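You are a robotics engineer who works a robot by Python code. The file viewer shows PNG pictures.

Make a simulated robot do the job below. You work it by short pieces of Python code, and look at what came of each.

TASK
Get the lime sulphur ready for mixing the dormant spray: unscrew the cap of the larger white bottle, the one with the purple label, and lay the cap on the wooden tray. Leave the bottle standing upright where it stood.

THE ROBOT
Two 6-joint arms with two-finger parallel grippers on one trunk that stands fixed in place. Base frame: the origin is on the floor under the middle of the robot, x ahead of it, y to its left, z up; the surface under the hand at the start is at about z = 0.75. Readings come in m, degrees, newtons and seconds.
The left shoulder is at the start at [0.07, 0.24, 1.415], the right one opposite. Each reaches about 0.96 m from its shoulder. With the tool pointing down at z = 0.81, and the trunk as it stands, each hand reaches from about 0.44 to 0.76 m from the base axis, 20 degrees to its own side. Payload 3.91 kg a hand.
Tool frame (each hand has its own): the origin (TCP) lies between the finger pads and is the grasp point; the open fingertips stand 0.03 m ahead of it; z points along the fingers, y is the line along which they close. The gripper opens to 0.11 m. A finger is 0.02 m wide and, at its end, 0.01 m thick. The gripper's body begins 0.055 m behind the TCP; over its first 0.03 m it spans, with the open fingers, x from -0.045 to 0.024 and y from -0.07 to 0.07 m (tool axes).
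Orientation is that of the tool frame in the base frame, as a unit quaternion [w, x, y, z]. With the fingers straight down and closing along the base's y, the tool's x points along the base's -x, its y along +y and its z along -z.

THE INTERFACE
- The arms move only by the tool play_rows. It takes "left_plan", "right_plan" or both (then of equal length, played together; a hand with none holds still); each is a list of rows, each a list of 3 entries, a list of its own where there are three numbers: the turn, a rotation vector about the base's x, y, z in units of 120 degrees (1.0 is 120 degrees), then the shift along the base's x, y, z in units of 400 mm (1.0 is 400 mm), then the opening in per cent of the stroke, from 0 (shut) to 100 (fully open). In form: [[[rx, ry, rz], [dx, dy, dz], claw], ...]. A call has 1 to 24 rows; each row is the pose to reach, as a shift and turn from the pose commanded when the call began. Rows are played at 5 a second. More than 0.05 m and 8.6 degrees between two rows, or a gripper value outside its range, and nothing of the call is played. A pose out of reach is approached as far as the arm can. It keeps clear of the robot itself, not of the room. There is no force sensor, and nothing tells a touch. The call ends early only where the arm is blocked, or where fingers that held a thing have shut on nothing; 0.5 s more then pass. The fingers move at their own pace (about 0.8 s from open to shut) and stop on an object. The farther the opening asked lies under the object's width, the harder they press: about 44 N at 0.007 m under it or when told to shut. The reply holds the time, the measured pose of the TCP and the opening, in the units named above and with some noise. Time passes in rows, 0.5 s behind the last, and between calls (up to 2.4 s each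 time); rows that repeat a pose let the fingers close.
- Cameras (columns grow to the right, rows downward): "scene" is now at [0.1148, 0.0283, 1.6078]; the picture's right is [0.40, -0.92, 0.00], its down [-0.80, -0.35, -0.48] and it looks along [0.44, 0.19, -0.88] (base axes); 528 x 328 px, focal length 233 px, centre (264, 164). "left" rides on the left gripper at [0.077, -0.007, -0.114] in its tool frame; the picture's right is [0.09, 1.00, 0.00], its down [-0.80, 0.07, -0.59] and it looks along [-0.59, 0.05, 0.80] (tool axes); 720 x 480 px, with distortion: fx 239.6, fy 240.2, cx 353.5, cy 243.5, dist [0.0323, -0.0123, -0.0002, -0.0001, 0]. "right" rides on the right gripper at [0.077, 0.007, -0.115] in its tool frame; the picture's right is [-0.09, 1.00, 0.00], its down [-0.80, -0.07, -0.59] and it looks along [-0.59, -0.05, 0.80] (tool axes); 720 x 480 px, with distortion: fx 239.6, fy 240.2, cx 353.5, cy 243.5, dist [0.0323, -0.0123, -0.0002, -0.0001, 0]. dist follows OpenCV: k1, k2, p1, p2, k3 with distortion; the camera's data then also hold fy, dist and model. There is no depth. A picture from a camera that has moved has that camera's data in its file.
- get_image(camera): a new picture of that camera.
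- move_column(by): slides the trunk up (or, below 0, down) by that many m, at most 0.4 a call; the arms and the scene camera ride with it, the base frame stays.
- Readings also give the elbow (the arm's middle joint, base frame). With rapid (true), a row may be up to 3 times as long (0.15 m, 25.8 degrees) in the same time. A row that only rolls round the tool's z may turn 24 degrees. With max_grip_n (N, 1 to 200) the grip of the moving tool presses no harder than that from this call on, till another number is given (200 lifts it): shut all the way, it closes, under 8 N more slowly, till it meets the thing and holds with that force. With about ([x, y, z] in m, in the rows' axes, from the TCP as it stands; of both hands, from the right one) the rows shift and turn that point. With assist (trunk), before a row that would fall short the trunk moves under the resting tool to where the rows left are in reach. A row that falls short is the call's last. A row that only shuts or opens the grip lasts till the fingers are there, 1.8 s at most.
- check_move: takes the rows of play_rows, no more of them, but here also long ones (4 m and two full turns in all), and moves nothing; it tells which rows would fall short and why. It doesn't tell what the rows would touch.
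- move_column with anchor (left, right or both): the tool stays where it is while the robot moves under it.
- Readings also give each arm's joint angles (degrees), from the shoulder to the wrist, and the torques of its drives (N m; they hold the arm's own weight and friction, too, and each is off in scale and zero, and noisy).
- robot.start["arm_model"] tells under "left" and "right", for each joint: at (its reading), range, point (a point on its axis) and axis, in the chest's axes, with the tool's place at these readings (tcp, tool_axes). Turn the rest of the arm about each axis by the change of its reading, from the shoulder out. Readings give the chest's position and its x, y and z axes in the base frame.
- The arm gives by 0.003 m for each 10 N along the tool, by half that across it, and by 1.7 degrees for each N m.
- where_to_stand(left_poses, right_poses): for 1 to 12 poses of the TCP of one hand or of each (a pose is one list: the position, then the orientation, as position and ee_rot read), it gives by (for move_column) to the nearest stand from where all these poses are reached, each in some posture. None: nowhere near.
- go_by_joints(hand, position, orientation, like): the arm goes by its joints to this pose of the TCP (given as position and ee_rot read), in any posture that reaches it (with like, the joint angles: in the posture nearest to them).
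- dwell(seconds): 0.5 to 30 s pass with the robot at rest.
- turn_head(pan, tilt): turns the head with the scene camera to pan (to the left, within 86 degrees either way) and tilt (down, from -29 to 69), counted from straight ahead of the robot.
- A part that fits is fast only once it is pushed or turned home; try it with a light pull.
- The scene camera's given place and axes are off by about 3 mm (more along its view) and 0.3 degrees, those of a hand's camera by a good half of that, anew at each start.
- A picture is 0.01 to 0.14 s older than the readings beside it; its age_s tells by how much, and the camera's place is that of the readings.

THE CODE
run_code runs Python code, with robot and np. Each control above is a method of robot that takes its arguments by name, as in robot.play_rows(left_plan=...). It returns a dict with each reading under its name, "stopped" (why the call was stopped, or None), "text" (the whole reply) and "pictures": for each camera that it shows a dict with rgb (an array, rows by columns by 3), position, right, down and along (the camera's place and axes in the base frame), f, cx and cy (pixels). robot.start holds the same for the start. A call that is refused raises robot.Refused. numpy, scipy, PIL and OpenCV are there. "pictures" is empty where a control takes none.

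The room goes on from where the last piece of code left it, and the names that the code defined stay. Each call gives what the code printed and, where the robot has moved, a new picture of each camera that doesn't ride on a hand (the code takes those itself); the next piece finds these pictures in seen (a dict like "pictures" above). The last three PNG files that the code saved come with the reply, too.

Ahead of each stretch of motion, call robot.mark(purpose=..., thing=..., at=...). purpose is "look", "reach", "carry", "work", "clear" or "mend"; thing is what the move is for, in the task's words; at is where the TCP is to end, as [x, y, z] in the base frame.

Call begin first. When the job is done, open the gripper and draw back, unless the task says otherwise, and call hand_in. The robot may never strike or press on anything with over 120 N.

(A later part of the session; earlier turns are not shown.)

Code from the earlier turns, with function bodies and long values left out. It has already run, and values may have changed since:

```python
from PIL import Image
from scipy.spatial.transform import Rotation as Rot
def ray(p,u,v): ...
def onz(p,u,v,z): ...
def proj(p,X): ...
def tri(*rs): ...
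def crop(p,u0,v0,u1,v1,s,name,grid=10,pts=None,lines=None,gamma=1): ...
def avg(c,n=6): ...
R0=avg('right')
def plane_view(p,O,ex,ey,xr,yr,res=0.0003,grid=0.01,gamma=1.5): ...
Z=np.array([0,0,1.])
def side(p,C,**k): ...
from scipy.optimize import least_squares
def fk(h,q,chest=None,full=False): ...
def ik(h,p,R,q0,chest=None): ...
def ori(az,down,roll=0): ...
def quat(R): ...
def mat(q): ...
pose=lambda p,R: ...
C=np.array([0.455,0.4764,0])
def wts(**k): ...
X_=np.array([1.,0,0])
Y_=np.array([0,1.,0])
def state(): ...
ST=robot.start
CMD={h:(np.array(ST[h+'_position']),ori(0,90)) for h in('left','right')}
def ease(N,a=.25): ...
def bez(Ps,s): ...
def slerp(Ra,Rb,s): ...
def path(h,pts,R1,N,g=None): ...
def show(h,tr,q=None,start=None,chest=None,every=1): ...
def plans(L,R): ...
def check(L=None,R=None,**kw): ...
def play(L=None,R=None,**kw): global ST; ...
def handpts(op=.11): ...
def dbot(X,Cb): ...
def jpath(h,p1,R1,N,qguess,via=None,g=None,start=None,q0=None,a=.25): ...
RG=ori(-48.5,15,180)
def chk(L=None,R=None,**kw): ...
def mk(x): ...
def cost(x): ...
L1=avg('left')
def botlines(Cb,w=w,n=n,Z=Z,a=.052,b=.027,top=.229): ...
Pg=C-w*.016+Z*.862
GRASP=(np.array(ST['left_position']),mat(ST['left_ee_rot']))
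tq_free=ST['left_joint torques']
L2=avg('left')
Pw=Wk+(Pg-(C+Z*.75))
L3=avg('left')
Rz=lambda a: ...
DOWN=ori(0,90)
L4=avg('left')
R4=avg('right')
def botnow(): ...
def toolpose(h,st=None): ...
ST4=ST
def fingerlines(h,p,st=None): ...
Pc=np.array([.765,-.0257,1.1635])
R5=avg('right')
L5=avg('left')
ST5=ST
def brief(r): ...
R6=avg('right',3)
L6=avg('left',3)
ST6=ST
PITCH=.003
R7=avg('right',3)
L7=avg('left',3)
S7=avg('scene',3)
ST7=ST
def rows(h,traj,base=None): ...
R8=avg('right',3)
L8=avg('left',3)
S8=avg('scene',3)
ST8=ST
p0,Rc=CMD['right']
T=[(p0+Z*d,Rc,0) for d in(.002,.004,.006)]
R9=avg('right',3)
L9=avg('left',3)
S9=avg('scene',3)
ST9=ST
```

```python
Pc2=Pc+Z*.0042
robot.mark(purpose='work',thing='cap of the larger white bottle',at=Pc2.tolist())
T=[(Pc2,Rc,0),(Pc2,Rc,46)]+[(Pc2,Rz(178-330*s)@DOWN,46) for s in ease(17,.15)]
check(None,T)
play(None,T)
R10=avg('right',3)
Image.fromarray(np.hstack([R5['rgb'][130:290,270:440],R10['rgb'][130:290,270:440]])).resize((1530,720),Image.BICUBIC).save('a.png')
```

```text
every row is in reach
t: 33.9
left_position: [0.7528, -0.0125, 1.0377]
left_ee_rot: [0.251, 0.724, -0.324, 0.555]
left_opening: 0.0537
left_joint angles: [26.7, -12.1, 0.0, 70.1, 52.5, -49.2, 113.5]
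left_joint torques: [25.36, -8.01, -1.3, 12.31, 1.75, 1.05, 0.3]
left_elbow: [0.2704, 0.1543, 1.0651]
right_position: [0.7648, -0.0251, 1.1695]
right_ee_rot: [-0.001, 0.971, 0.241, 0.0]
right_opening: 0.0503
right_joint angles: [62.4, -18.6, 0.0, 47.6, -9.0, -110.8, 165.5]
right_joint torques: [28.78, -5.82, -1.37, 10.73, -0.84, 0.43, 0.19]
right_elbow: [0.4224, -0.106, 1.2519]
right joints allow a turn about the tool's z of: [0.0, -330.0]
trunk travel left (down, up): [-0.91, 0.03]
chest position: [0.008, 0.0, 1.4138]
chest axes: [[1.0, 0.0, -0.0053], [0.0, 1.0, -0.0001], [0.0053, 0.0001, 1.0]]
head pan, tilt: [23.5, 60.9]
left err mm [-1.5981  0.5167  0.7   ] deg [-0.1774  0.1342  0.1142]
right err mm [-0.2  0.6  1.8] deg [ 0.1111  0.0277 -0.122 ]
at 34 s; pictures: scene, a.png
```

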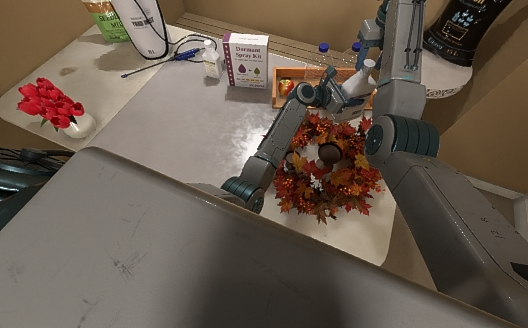

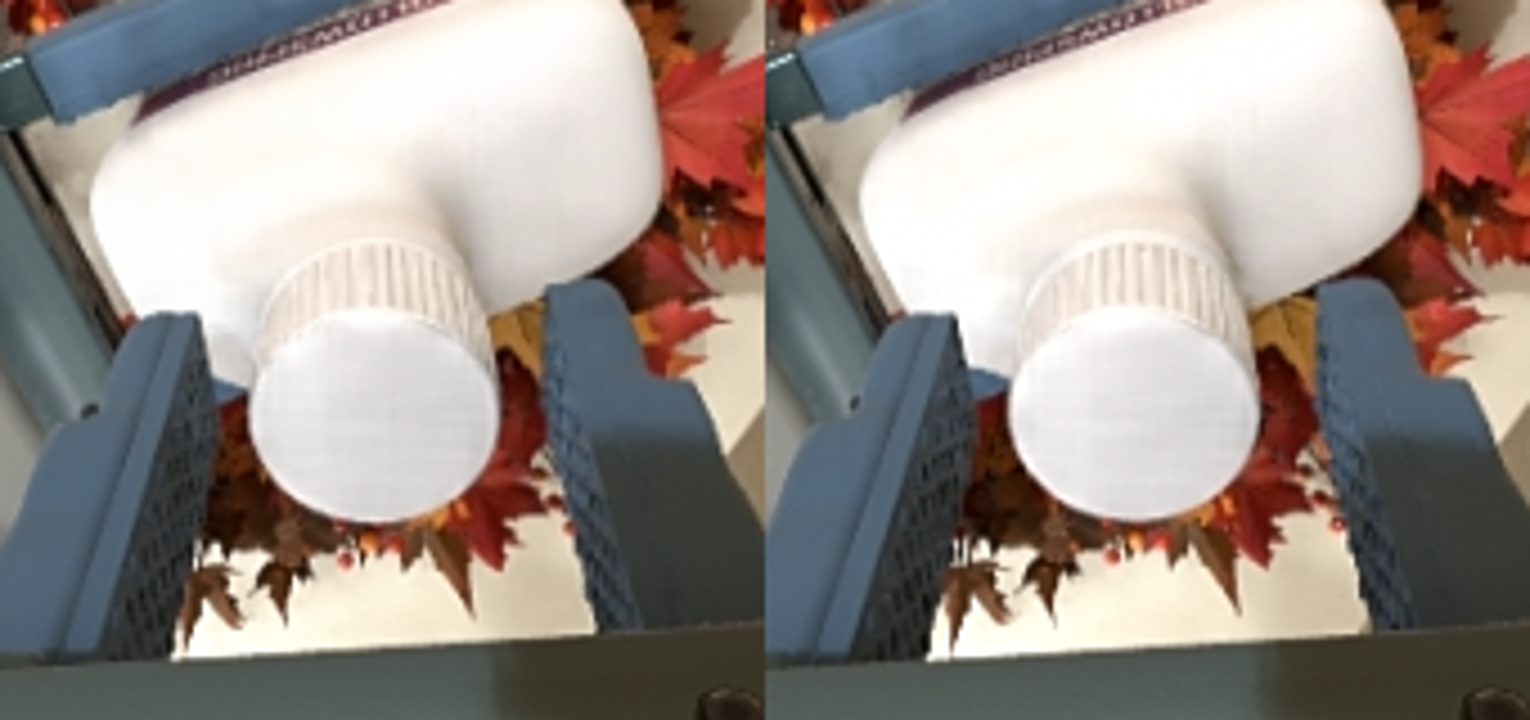

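```python
T=[(Pc2,Rz(-152)@DOWN,0)]+[(Pc2+Z*(.0028*s+.0035*min(1,2*s)),Rz(-152+225*s)@DOWN,0) for s in ease(16,.15)]
check(None,T)
robot.mark(purpose='work',thing='cap of the larger white bottle',at=T[-1][0].tolist())
play(None,T)
R11=avg('right',3);L11=avg('left',3);S11=avg('scene',3);ST11=ST
print('dz',[round(s['right_position'][2]-s['left_position'][2],4) for s in(ST5,ST9,ST11)])
Image.fromarray(np.hstack([R10['rgb'][130:290,270:440],R11['rgb'][130:290,270:440]])).resize((1530,720),Image.BICUBIC).save('a.png')
Image.fromarray(np.hstack([p['rgb'][:280,280:450] for p in(L5,L9,L11)])).resize((1530,840),Image.BICUBIC).save('b.png')
crop(S11,330,30,400,110,12,'c.png')
```

```text
every row is in reach
t: 38.3
left_position: [0.7541, -0.0134, 1.0398]
left_ee_rot: [0.248, 0.722, -0.328, 0.556]
left_opening: 0.0537
left_joint angles: [26.6, -12.2, 0.0, 70.3, 52.1, -49.2, 113.1]
left_joint torques: [25.26, -7.03, -1.13, 12.63, 1.59, 1.21, 0.45]
left_elbow: [0.2661, 0.1553, 1.0649]
right_position: [0.7631, -0.0261, 1.1764]
right_ee_rot: [-0.001, -0.597, 0.803, 0.002]
right_opening: 0.0321
right_joint angles: [62.9, -18.6, 0.0, 47.8, -8.8, -111.5, -59.7]
right_joint torques: [30.24, -5.07, -1.26, 10.32, -0.94, 0.15, 0.08]
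right_elbow: [0.4248, -0.1114, 1.2581]
right joints allow a turn about the tool's z of: [230.0, -110.0]
trunk travel left (down, up): [-0.91, 0.03]
chest position: [0.008, 0.0001, 1.4138]
chest axes: [[1.0, 0.0, -0.0053], [0.0, 1.0, -0.0002], [0.0053, 0.0002, 1.0]]
head pan, tilt: [23.5, 60.9]
left err mm [-0.2981 -0.3833  2.8   ] deg [ 0.2311 -0.3025 -0.0726]
right err mm [-1.9 -0.4  2.4] deg [0.116  0.2283 0.2588]
dz [0.1273, 0.132, 0.1366]
at 38 s; pictures: scene, a.png, b.png, c.png
```

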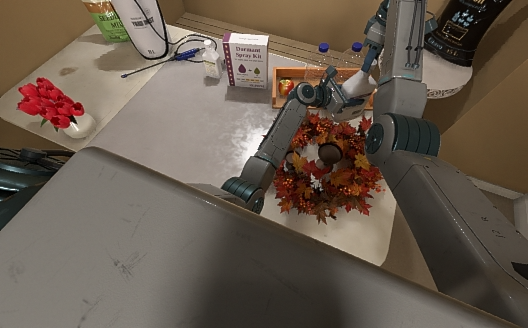

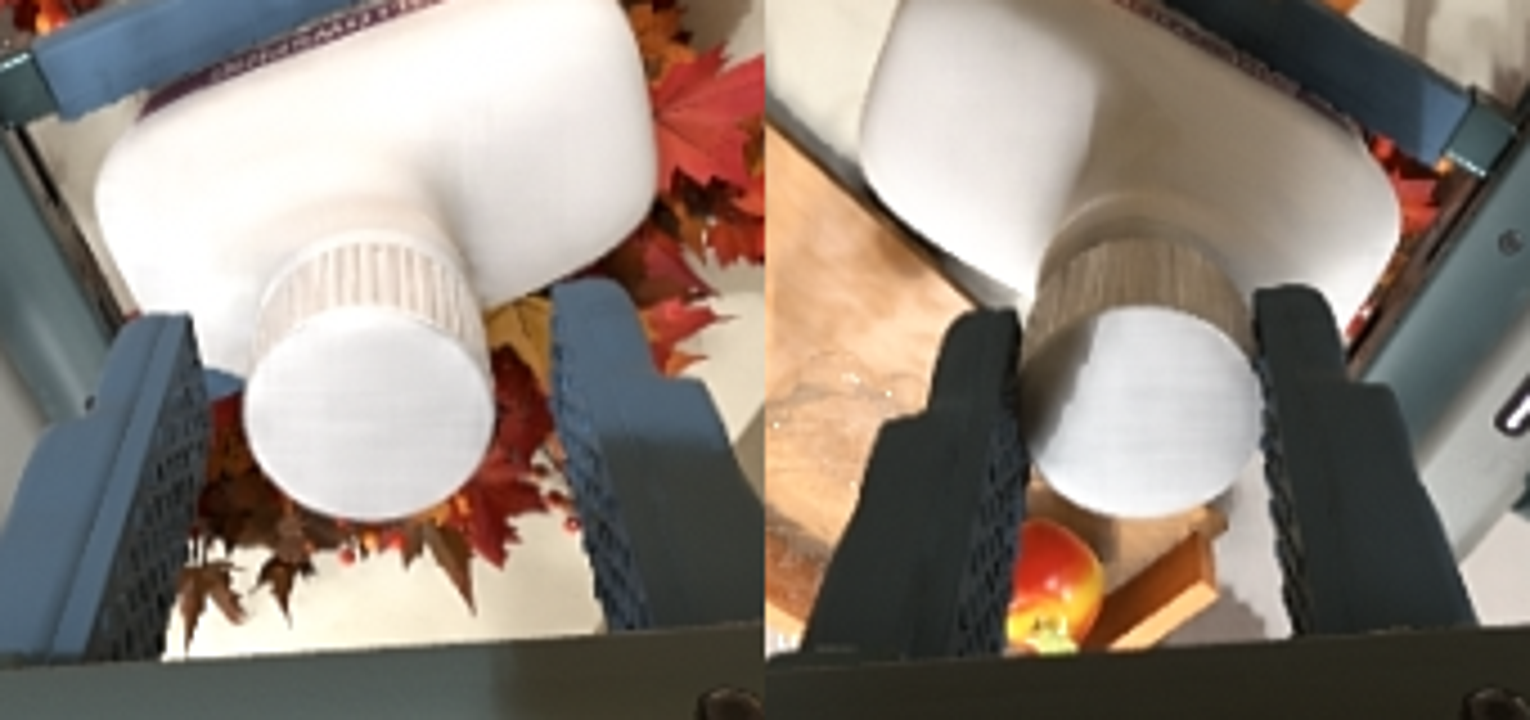

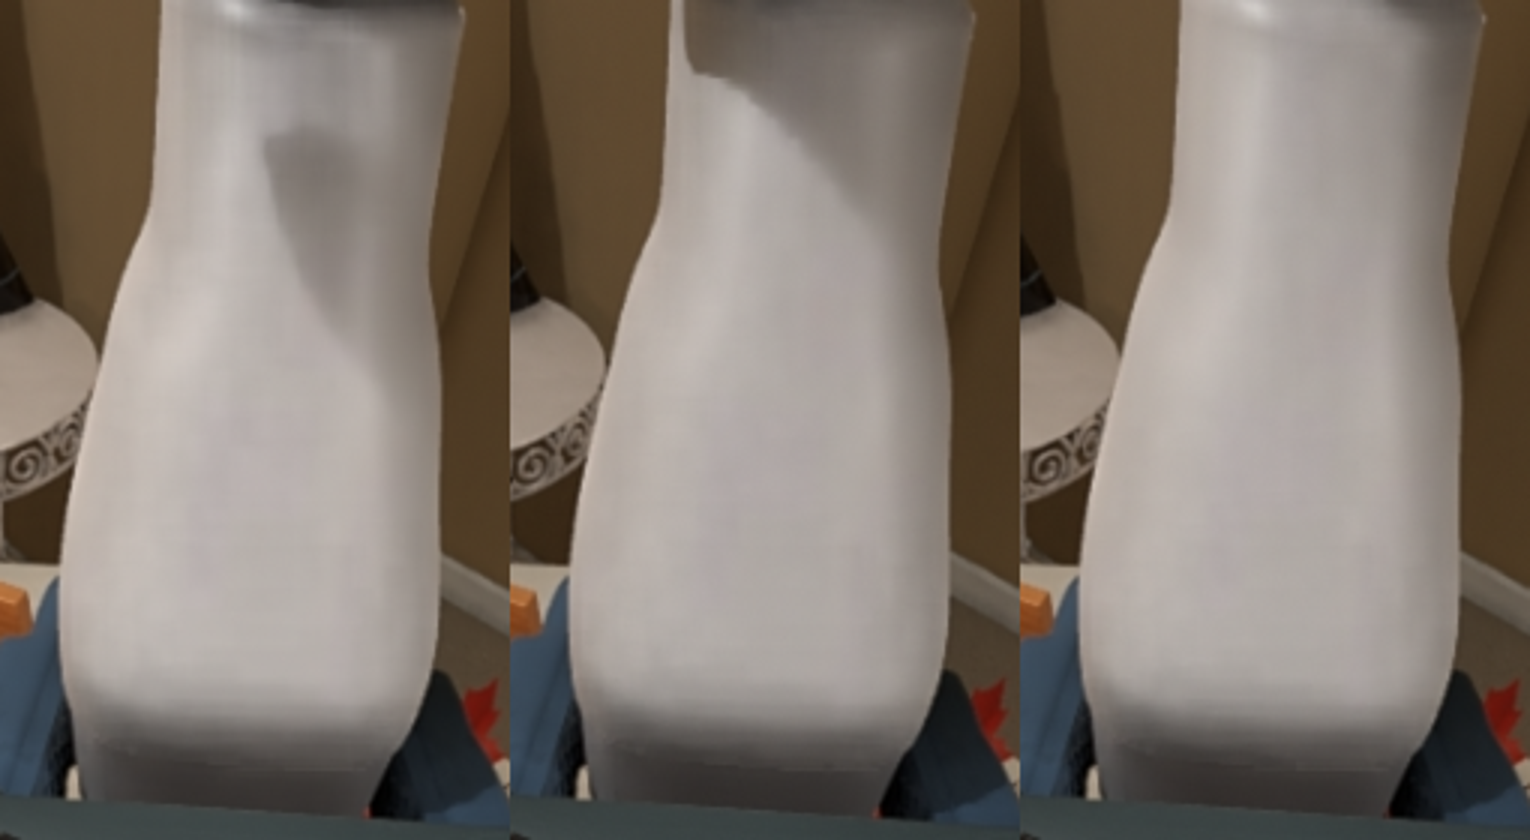

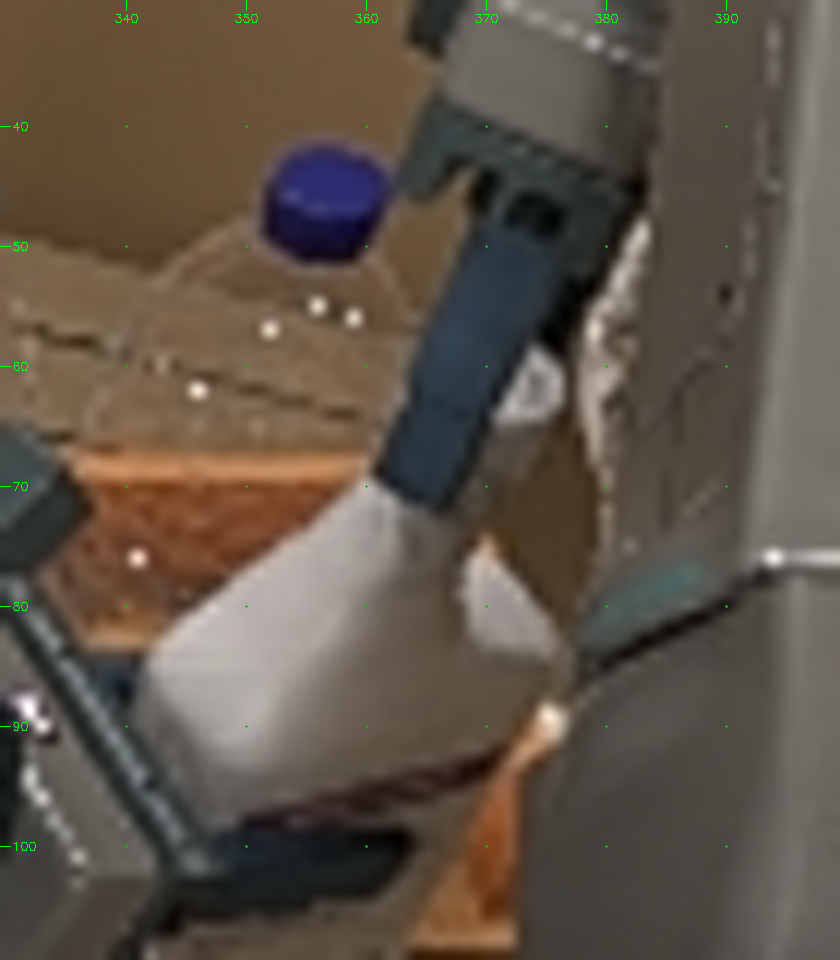

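```python
p0,Rc=CMD['right']
robot.mark(purpose='work',thing='cap of the larger white bottle',at=(p0+Z*.034).tolist())
play(None,[(p0+Z*d,Rc,0) for d in(.003,.006)])
if ST['right_joint torques'][3]<12.3 and ST['left_joint torques'][3]>10.8:
    play(None,[(p0+Z*d,Rc,0) for d in(.011,.019,.028,.034)])
R12=avg('right',4);L12=avg('left',3);S12=avg('scene',3);ST12=ST
crop(R12,0,0,720,480,2,'a.png',grid=50)
crop(S12,330,30,400,110,12,'c.png')
```

```text
t: 39.3
left_position: [0.7541, -0.0134, 1.0396]
left_ee_rot: [0.248, 0.724, -0.327, 0.555]
left_opening: 0.0537
left_joint angles: [26.6, -12.2, 0.0, 70.3, 52.1, -49.2, 113.3]
left_joint torques: [24.37, -6.98, -1.14, 12.3, 1.73, 1.22, 0.33]
left_elbow: [0.2666, 0.1547, 1.0667]
right_position: [0.7642, -0.0259, 1.1813]
right_ee_rot: [-0.002, -0.596, 0.803, 0.003]
right_opening: 0.0321
right_joint angles: [63.3, -18.6, 0.0, 47.8, -8.7, -112.0, -59.6]
right_joint torques: [29.56, -5.22, -0.77, 10.93, -0.8, 0.2, 0.1]
right_elbow: [0.4262, -0.1085, 1.2602]
right joints allow a turn about the tool's z of: [230.0, -110.0]
trunk travel left (down, up): [-0.91, 0.03]
chest position: [0.008, 0.0001, 1.4138]
chest axes: [[1.0, 0.0, -0.0053], [0.0, 1.0, -0.0002], [0.0053, 0.0002, 1.0]]
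head pan, tilt: [23.5, 60.9]
left err mm [-0.2981 -0.3833  2.6   ] deg [ 0.262  -0.0637  0.0563]
right err mm [-0.8 -0.2  1.3] deg [0.14   0.3887 0.1668]
t: 40.6
left_position: [0.7538, -0.0136, 1.0376]
left_ee_rot: [0.251, 0.723, -0.325, 0.555]
left_opening: 0.0537
left_joint angles: [26.7, -12.1, 0.0, 70.1, 52.4, -49.2, 113.4]
left_joint torques: [25.52, -7.87, -0.72, 12.52, 1.68, 1.07, 0.2]
left_elbow: [0.2666, 0.1547, 1.0667]
right_position: [0.7638, -0.0255, 1.2095]
right_ee_rot: [-0.002, -0.596, 0.803, 0.003]
right_opening: 0.0321
right_joint angles: [65.5, -18.7, 0.0, 48.3, -8.2, -114.6, -59.5]
right_joint torques: [30.12, -4.4, -1.12, 10.32, -0.71, 0.5, 0.27]
right_elbow: [0.4315, -0.11, 1.2728]
right joints allow a turn about the tool's z of: [230.0, -110.0]
trunk travel left (down, up): [-0.91, 0.03]
chest position: [0.008, 0.0, 1.4138]
chest axes: [[1.0, 0.0, -0.0053], [0.0, 1.0, -0.0002], [0.0053, 0.0002, 1.0]]
head pan, tilt: [23.5, 60.9]
left err mm [-0.5981 -0.5833  0.6   ] deg [-0.1425  0.042  -0.006 ]
right err mm [-1.2  0.2  1.5] deg [0.14   0.3887 0.1668]
at 41 s; pictures: scene, a.png, c.png
```

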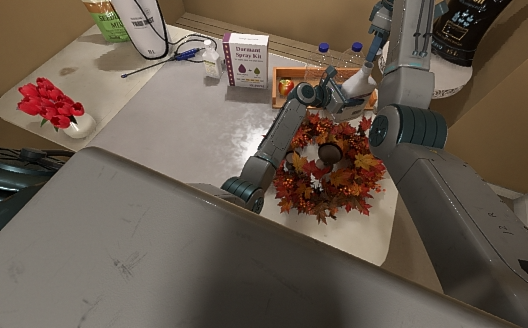

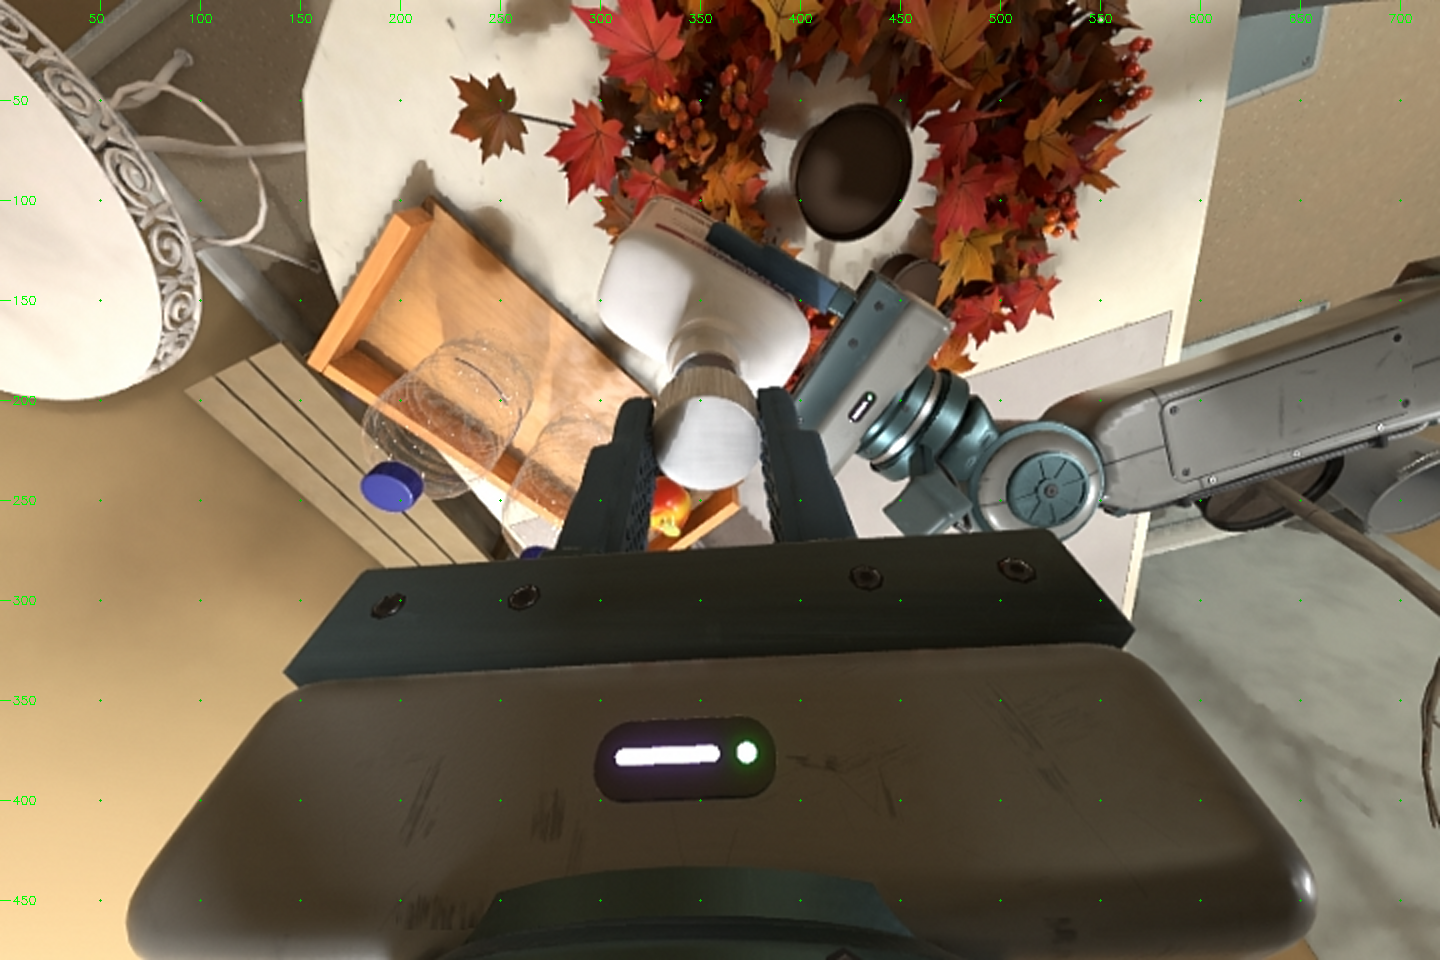

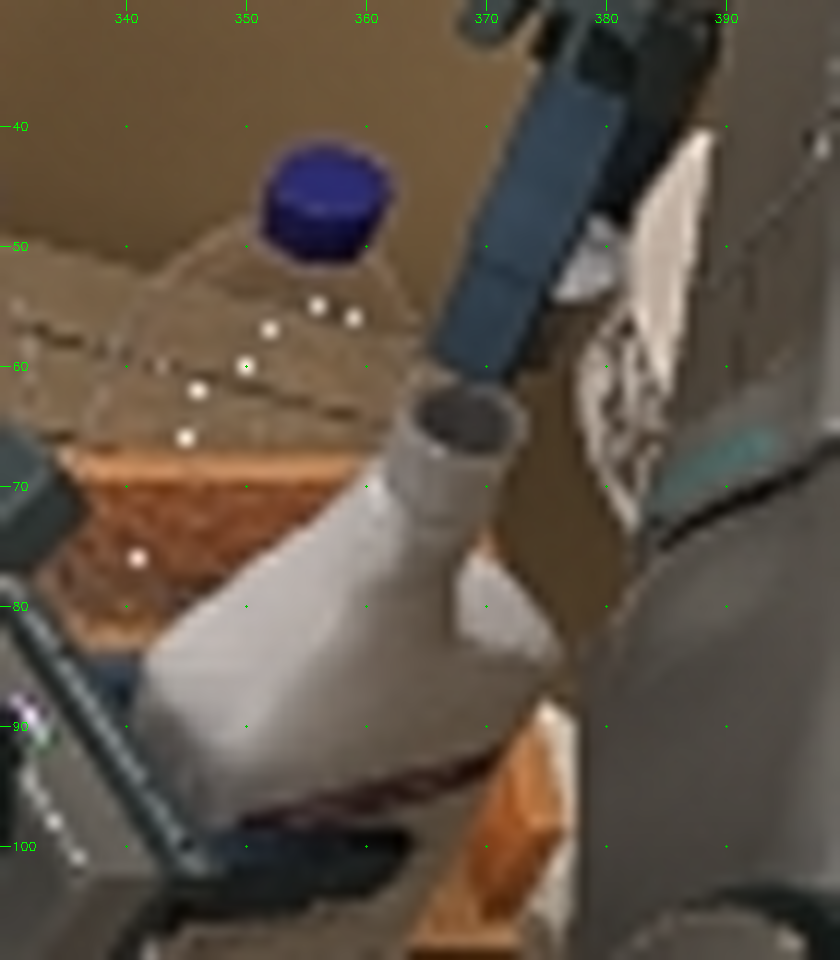

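```python
TL=path('left',[Pw+[-.09,.15,0],Pg+[.08,-.12,.19],Pg+[0,0,.17],Pg+Z*.06],RG,24)
show('left',TL,every=2); t=chk(TL); print(t)
assert t.startswith('every') and all(p[2]-.114>.89 for p,_,_ in TL if p[1]<.36)
robot.mark(purpose='carry',thing='larger white bottle with the purple label',at=Pg.tolist())
play(TL)
TL=[(Pg+Z*d,RG,0) for d in(.052,.040,.028,.018,.010,.005,.002,-.0003)]
play(TL)
print('grasp was',GRASP[0],quat(GRASP[1]),tq_free)
S13=avg('scene');L13=avg('left',3)
Image.fromarray(np.hstack([L2['rgb'],L13['rgb']])).save('a.png')
crop(S13,130,95,225,180,12,'b.png',gamma=1.5,lines=[proj(S13,l) for l in botlines(C+Z*.751)])
```

```text
0 [ 0.752 -0.009  1.037] d0.005 a0.0 [ 26. -11.  70.  53. -49. 113.] g0 
2 [0.733 0.023 1.037] d0.023 a0.0 [ 23.  -9.  75.  55. -52. 114.] g0 
4 [0.697 0.082 1.038] d0.038 a0.0 [ 18.  -2.  84.  59. -55. 117.] g0 
6 [0.654 0.153 1.039] d0.042 a0.0 [ 12.   7.  92.  68. -56. 119.] g0 
8 [0.61  0.225 1.039] d0.042 a0.0 [  6.  19.  97.  80. -53. 118.] g0 
10 [0.568 0.293 1.037] d0.039 a0.0 [ -1.  31.  99.  94. -49. 113.] g0 
12 [0.53  0.354 1.03 ] d0.035 a0.0 [ -8.  42.  98. 112. -45. 102.] g0 
14 [0.498 0.406 1.019] d0.030 a0.0 [-15.  50.  95. 129. -44.  89.] g0 
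16 [0.472 0.446 1.001] d0.024 a0.0 [-19.  53.  90. 141. -46.  78.] g0 
18 [0.454 0.474 0.975] d0.020 a0.0 [-20.  53.  84. 144. -51.  72.] g0 
20 [0.446 0.486 0.945] d0.015 a0.0 [-18.  50.  78. 142. -55.  69.] g0 
22 [0.444 0.488 0.925] d0.008 a0.0 [-16.  47.  75. 140. -58.  68.] g0 
23 [0.444 0.488 0.922] d0.003 a0.0 [-16.  47.  74. 140. -58.  68.] g0 
every row is in reach
t: 46.5
left_position: [0.4429, 0.4888, 0.9237]
left_ee_rot: [0.251, 0.723, -0.325, 0.555]
left_opening: 0.0537
left_joint angles: [-16.7, 47.7, 0.0, 75.7, 140.5, -57.0, 68.3]
left_joint torques: [7.51, 19.95, -1.45, 6.79, 1.82, -0.81, 0.35]
left_elbow: [0.0124, 0.5423, 1.1466]
right_position: [0.7628, -0.024, 1.21]
right_ee_rot: [-0.002, -0.596, 0.803, 0.002]
right_opening: 0.0321
right_joint angles: [65.7, -18.4, 0.0, 47.7, -7.9, -114.3, -59.5]
right_joint torques: [29.98, -4.57, -1.68, 10.08, -0.85, 0.49, 0.24]
right_elbow: [0.4319, -0.1091, 1.2738]
left joints allow a turn about the tool's z of: [240.0, -100.0]
trunk travel left (down, up): [-0.91, 0.03]
chest position: [0.005, 0.0044, 1.4141]
chest axes: [[1.0, 0.0, -0.0037], [0.0, 1.0, -0.0029], [0.0037, 0.0029, 1.0]]
head pan, tilt: [23.5, 60.9]
left err mm [-1.4981  0.4167  1.7   ] deg [-0.1425  0.042  -0.006 ]
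right err mm [-2.2  1.7  2. ] deg [0.0479 0.3205 0.1668]
t: 48.3
left_position: [0.4426, 0.4877, 0.8631]
left_ee_rot: [0.251, 0.723, -0.324, 0.556]
left_opening: 0.0537
left_joint angles: [-10.3, 40.7, 0.0, 63.5, 134.6, -63.8, 64.0]
left_joint torques: [6.72, 18.53, -1.65, 5.95, 1.5, -0.99, 0.2]
left_elbow: [0.0352, 0.508, 1.1081]
right_position: [0.7626, -0.0243, 1.2101]
right_ee_rot: [-0.002, -0.596, 0.803, 0.002]
right_opening: 0.0321
right_joint angles: [65.7, -18.4, 0.0, 47.7, -7.9, -114.3, -59.5]
right_joint torques: [29.3, -5.24, -1.03, 10.26, -0.86, 0.54, 0.21]
right_elbow: [0.4319, -0.1091, 1.2738]
left joints allow a turn about the tool's z of: [230.0, -100.0]
trunk travel left (down, up): [-0.91, 0.03]
chest position: [0.005, 0.0039, 1.4142]
chest axes: [[1.0, 0.0, -0.0036], [0.0, 1.0, -0.0026], [0.0036, 0.0026, 1.0]]
head pan, tilt: [23.5, 60.9]
left err mm [-1.7981 -0.6833  1.4   ] deg [-0.2434 -0.0122  0.1055]
right err mm [-2.4  1.4  2.1] deg [0.0479 0.3205 0.1668]
grasp was [0.443  0.4891 0.8645] [0.2489405103261987, 0.7238270260087064, -0.32592211392104736, 0.5548674025342984] [2.31, 15.91, -1.35, 4.29, 0.15, -0.66, 0.35]
at 48 s; pictures: scene, a.png, b.png
```

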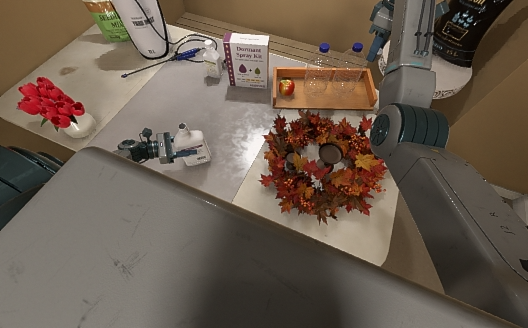

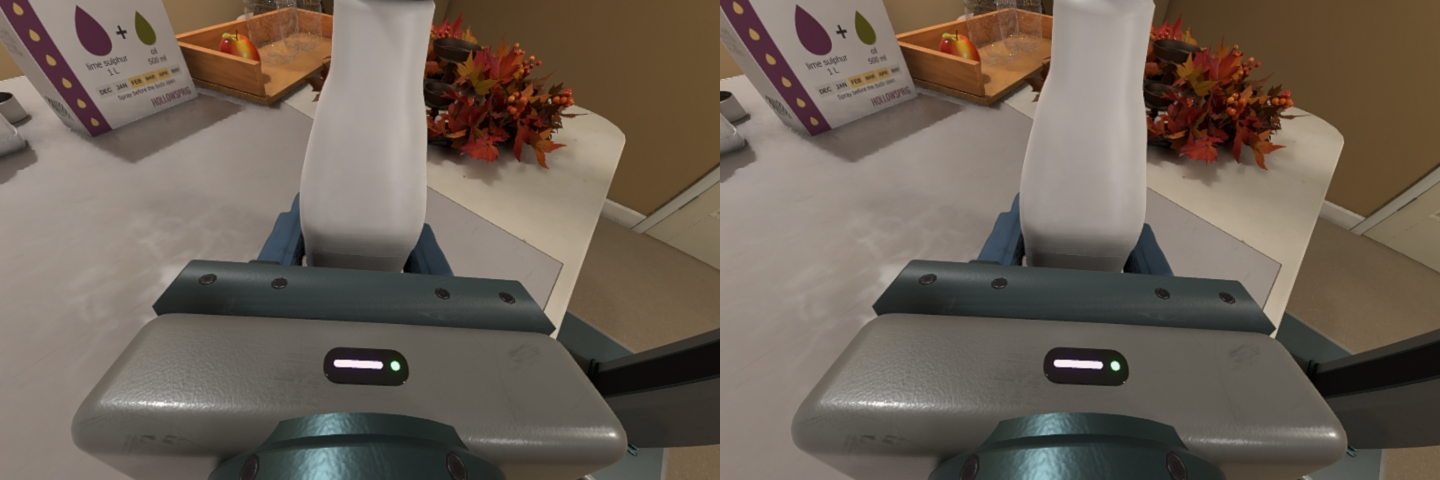

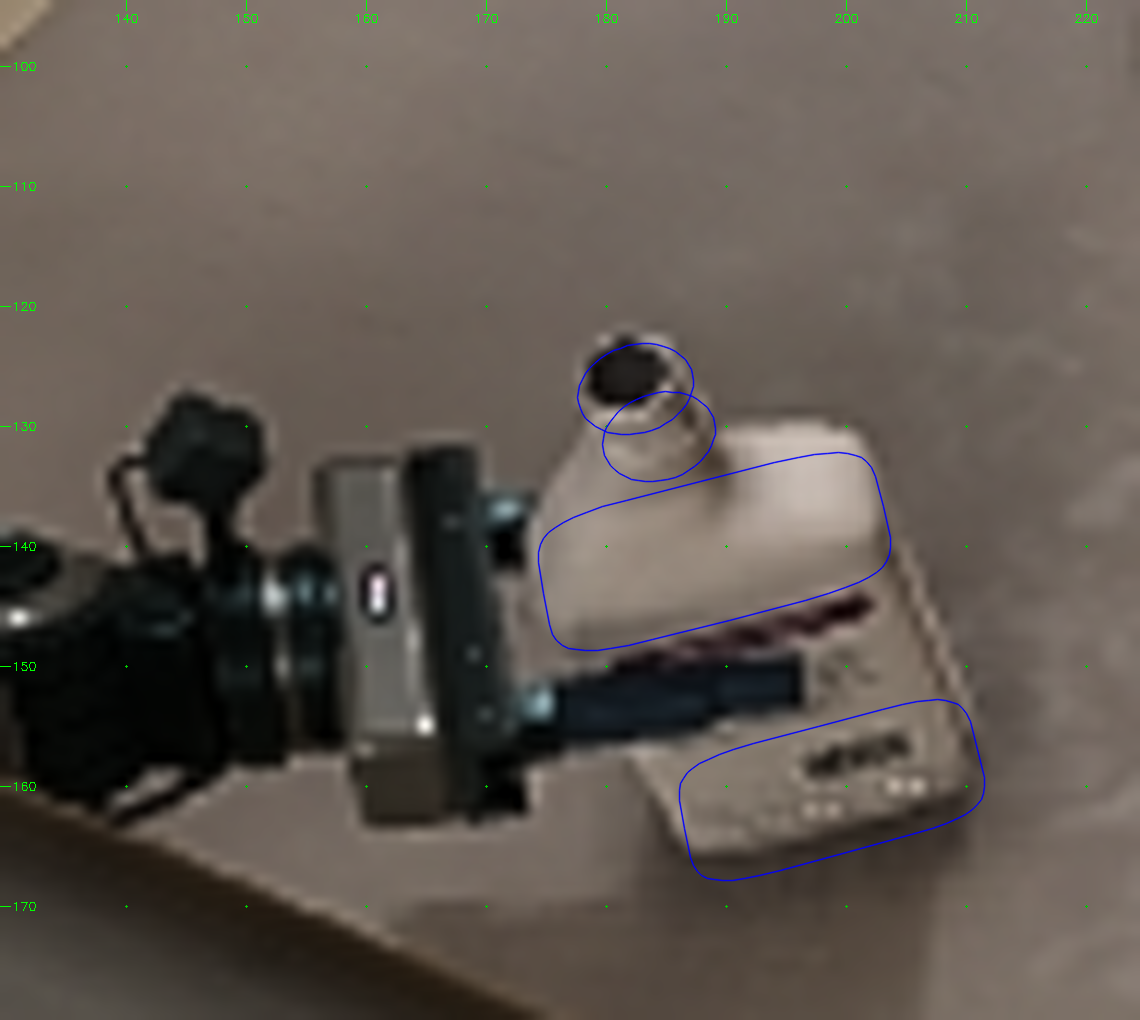

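```python
print(R0['position'],R4['position'],R7['position'])
Image.fromarray(np.hstack([plane_view(p,[0,0,.80],-Y_,X_,(-.31,-.01),(.66,.96),res=.0004,grid=.02,gamma=.8) for p in (R0,R4)])).save('a.png')
Image.fromarray(np.hstack([plane_view(p,[0,0,.80],-Y_,X_,(-.31,-.01),(.66,.96),res=.0004,grid=.02,gamma=.8) for p in (R7,R8)])).save('b.png')
Image.fromarray(np.hstack([plane_view(p,[0,0,.764],-Y_,X_,(-.34,-.04),(.8,1.1),res=.0004,grid=.02,gamma=.8) for p in (R7,L4)])).save('c.png')
```

```text
[ 0.6483 -0.2338  1.2162] [0.8332 0.0062 1.3283] [0.7339 0.044  1.2797]
at 48 s; pictures: a.png, b.png, c.png
```

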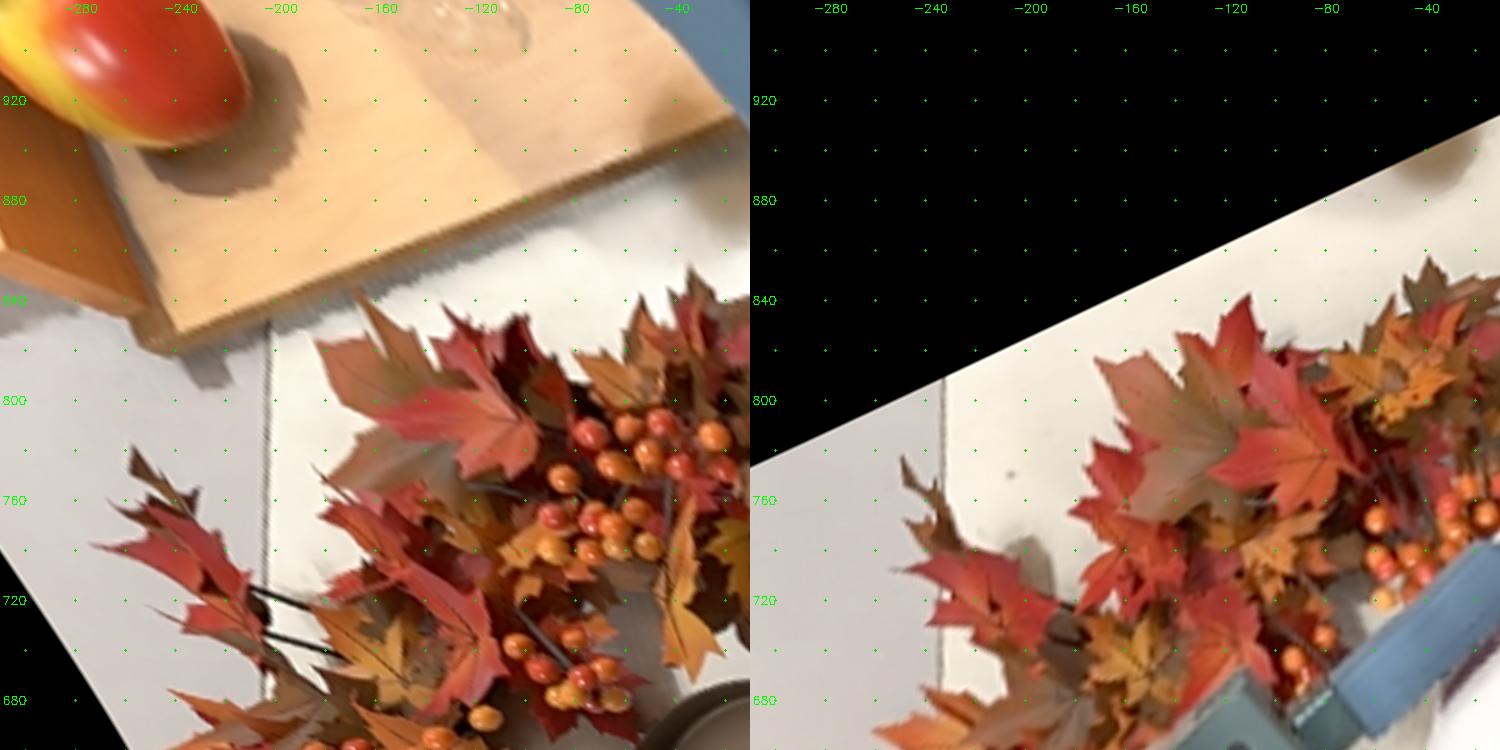

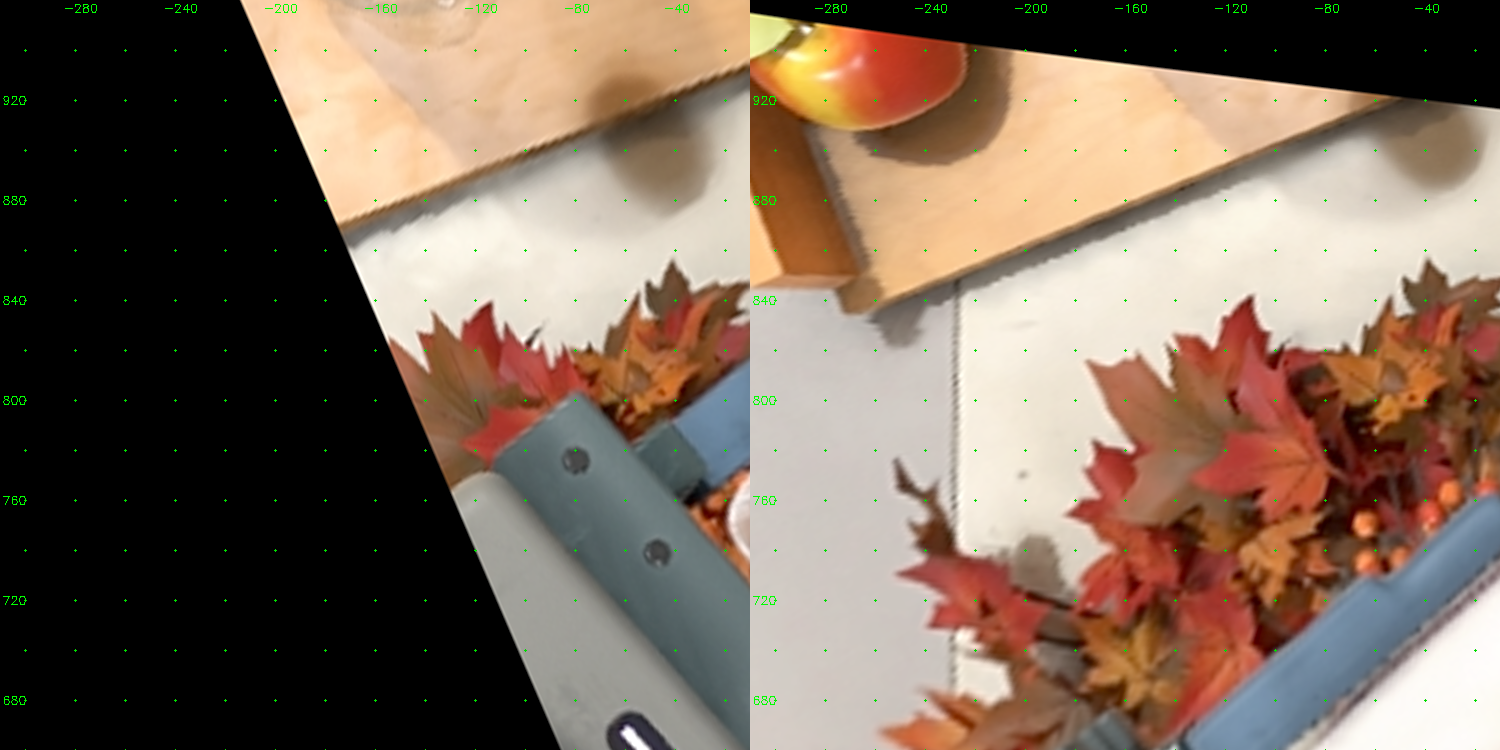

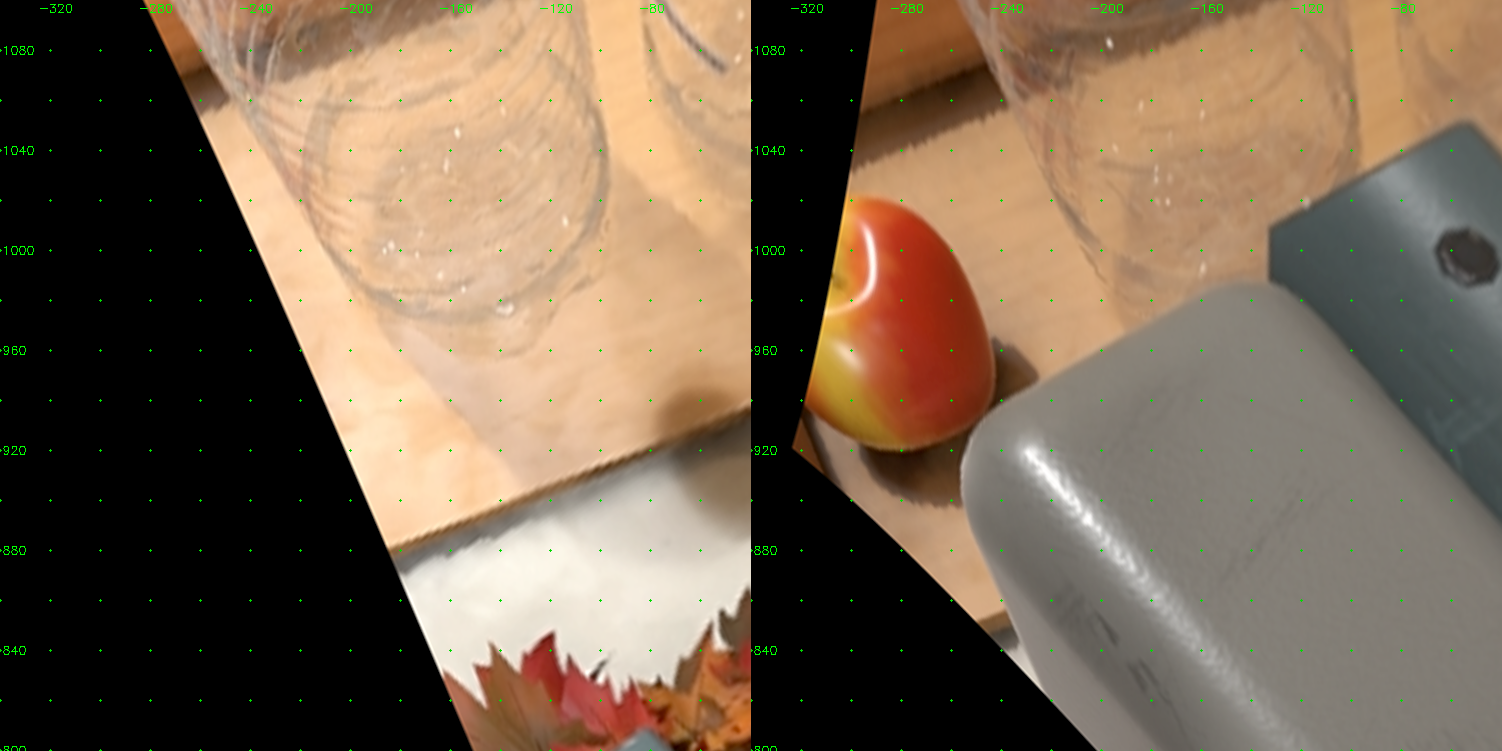

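```python
Pl,Rl_=toolpose('left',ST4); Pr,Rr_=toolpose('right',ST11)
a=plane_view(R4,Pl+Rl_[:,0]*.02,Rl_[:,1],Rl_[:,2],(-.1,.1),(-.2,.05),res=.0003,gamma=.8)
b=plane_view(S11,Pr+Rr_[:,1]*.05*np.sign(Rr_[:,1]@(S11['position']-Pr)),Rr_[:,0],Rr_[:,2],(-.1,.12),(-.2,.05),res=.0003,gamma=.7)
Image.fromarray(np.hstack([a,b])).save('a.png')
pv=lambda p,x,y,z:(np.array(p['position']),(np.array([x,y,z])-p['position'])/np.linalg.norm(np.array([x,y,z])-p['position']))
LEAF=[]
for (x0,y0),(x1,y1) in [((824,184),(817,172)),((845,168),(825,138)),((795,167),(770,128)),((839,133),(828,110)),((742,275),(732,250)),((782,257),(778,250)),((768,182),(753,158)),((718,252),(710,238)),((753,182),(755,183))]:
    X,e=tri(pv(R0,x0/1e3,y0/1e3,.8),pv(R4,x1/1e3,y1/1e3,.8)); LEAF.append(X); print(X,round(e[0],4))
# apple sphere from silhouette points
sil=[ray(R0,*q) for q in[(593.5,220),(597,209),(606,203.5),(622,201.5),(637,204),(647,213),(600,233),(612,239),(626,239.5)]]+[pv(L4,x/1e3,y/1e3,.764) for x,y in[(921,280),(928,253),(950,243),(985,251),(1010,270),(1021,297),(928,307)]]+[pv(R8,x/1e3,y/1e3,.8) for x,y in[(908,265),(915,238),(935,223),(918,292)]]
s=least_squares(lambda x:[np.linalg.norm(np.cross(x[:3]-o,d))-x[3] for o,d in sil],[.94,.262,.8,.035]); APPLE=s.x; print('apple',s.x,np.abs(s.fun).max())
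print('bluecap',tri(ray(R0,1277/2,680/2),ray(L3,240+(783-720)/3,-1)))
# tray front edge: top edge seen in several views
E=[pv(R0,.828,.236,.8),pv(R0,.914,.016,.8),pv(R7,.870,.173,.8),pv(R7,.934,.010,.8),pv(R8,.8375,.262,.8),pv(R8,.921,.050,.8),ray(L1,283,85),ray(L1,325,59.5)]
def f(x):
    a=np.array([x[0],.2,x[2]]);t=np.array([x[1],-1,0])
    return [np.dot(np.cross(t,d),a-o)/np.linalg.norm(np.cross(t,d)) for o,d in E]
s=least_squares(f,[.875,.39,.762]);print('edge',s.x,s.fun); EDGE=s.x
```

```text
[0.8172 0.167  0.8167] 0.0004
[0.8255 0.1277 0.8416] 0.0002
[0.7763 0.1158 0.8531] 0.0001
[0.8267 0.1052 0.8301] 0.0019
[0.7364 0.2371 0.8299] 0.0015
[0.779  0.2456 0.8096] 0.0001
[0.7582 0.1482 0.8339] 0.0001
[0.7146 0.2294 0.8195] 0.0001
[0.7541 0.1842 0.7973] 0.0006
apple [0.9461 0.2693 0.7959 0.0378] 0.002467131349722991
bluecap (array([1.0017, 0.1441, 1.0136]), [0.002648079262926201, 0.0026480792629265297])
edge [0.8705 0.3962 0.7673] [-0.0003  0.0006 -0.0013 -0.0008  0.0006  0.0011  0.0004 -0.0002]
at 48 s; pictures: a.png
```

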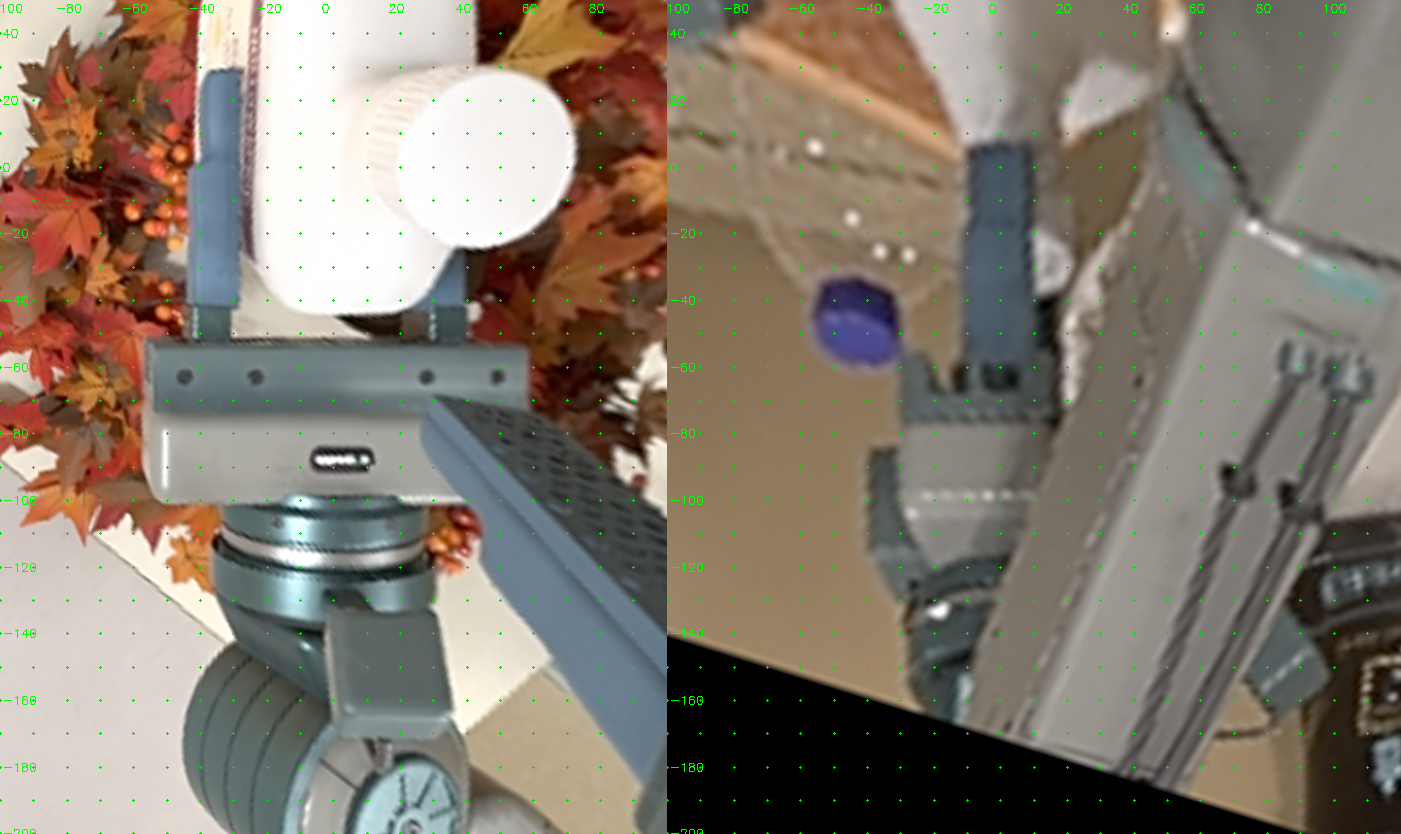

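```python
def hp2(op):
    pts=[]
    for x in(-.01,0,.01):
        for y in(-1,1):
            for z in np.linspace(-.055,.03,12): pts+= [[x,y*op/2,z],[x,y*(op/2+(.012 if z>.003 else .017)),z]]
    for x in np.linspace(-.03,.024,4):
        for y in np.linspace(-.058,.058,13): pts+=[[x,y,z] for z in(-.055,-.07,-.085,-.1)]
    for y in np.linspace(-.04,.04,9): pts+=[[-.045,y,z] for z in(-.06,-.08,-.11)]
    for y in(-.025,-.007,.011): pts+=[[.065,y,-.123],[.089,y,-.105],[.106,y,-.127]]
    return np.array(pts)
H2=hp2(.044); LEAF=np.array(LEAF); LF=np.vstack([LEAF,(LEAF[0]+LEAF[1])/2,(LEAF[0]+LEAF[6])/2,(LEAF[1]+LEAF[6])/2])
tt=np.array([EDGE[1],-1,0]);tt/=np.linalg.norm(tt);nt=np.array([-tt[1],tt[0],0]);FL=np.array([.835,.293,.765])
def clear(X):
    ap=(np.linalg.norm(X-APPLE[:3],axis=1)-APPLE[3]).min()
    cb=(np.linalg.norm(X[:,:2]-[1.005,.146],axis=1)-.05).min()
    d=X[:,None]-LF[None]; d[...,2]=np.maximum(d[...,2],0); lf=np.linalg.norm(d,axis=2).min()
    l=np.stack([(X-FL)@tt-.007,(X-FL)@nt-.11,X[:,2]-.79],1); wl=np.linalg.norm(np.maximum(np.abs(l)-[.007,.1,.03],0),axis=1).min()
    return np.array([ap,cb,lf,wl])
res=[]
for az in(0,-10,-20,-30):
  for dn in(45,50,55,60):
    best=None
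    for y in np.arange(.14,.23,.005):
      for dep in(.036,.04,.045):
        c=np.array([EDGE[0]+.002+(.2-y)*EDGE[1]+dep/nt[0],y,.765]); R=ori(az,dn,180)
        tip=c+Z*(.003+.01*np.cos(np.radians(dn)))+ori(az,0)[:,2]*.004; p=tip-R[:,2]*.03
        cl=clear(H2@R.T+p); wr=p-R[:,2]*.19
        if best is None or cl.min()>best[0]: best=(cl.min(),c,cl,np.hypot(wr[0]-.073,wr[1]-.24),dep)
    print(az,dn,best[1],best[2],round(best[3],3),best[4])
```

```text
0 45 [0.9393 0.14   0.765 ] [0.0546 0.0069 0.0068 0.0858] 0.722 0.04
0 50 [0.9374 0.145  0.765 ] [0.0496 0.0098 0.0095 0.0817] 0.733 0.04
0 55 [0.9289 0.18   0.765 ] [0.0181 0.0139 0.0143 0.0472] 0.736 0.045
0 60 [0.9172 0.185  0.765 ] [0.0175 0.0253 0.016  0.0424] 0.74 0.036
-10 45 [0.9308 0.175  0.765 ] [0.0201 0.0173 0.0067 0.0369] 0.71 0.045
-10 50 [0.9269 0.185  0.765 ] [0.012  0.0221 0.014  0.03  ] 0.719 0.045
-10 55 [0.9289 0.18   0.765 ] [0.0154 0.0187 0.0146 0.0399] 0.737 0.045
-10 60 [0.9235 0.18   0.765 ] [0.0167 0.0194 0.0179 0.0421] 0.747 0.04
-20 45 [0.9215 0.185  0.765 ] [0.0118 0.0319 0.0098 0.0171] 0.706 0.04
-20 50 [0.9328 0.17   0.765 ] [0.0213 0.0174 0.0141 0.039 ] 0.731 0.045
-20 55 [0.9308 0.175  0.765 ] [0.0173 0.0203 0.0189 0.0404] 0.743 0.045
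-20 60 [0.9212 0.175  0.765 ] [0.0205 0.0216 0.0193 0.0429] 0.749 0.036
-30 45 [0.9328 0.17   0.765 ] [0.0156 0.0138 0.0135 0.0277] 0.729 0.045
-30 50 [0.9255 0.175  0.765 ] [0.0152 0.0221 0.0167 0.0267] 0.733 0.04
-30 55 [0.9274 0.17   0.765 ] [0.0191 0.0171 0.0176 0.0388] 0.749 0.04
-30 60 [0.9212 0.175  0.765 ] [0.0176 0.0203 0.018  0.0408] 0.756 0.036
at 48 s; pictures: none, as the robot has not moved
```

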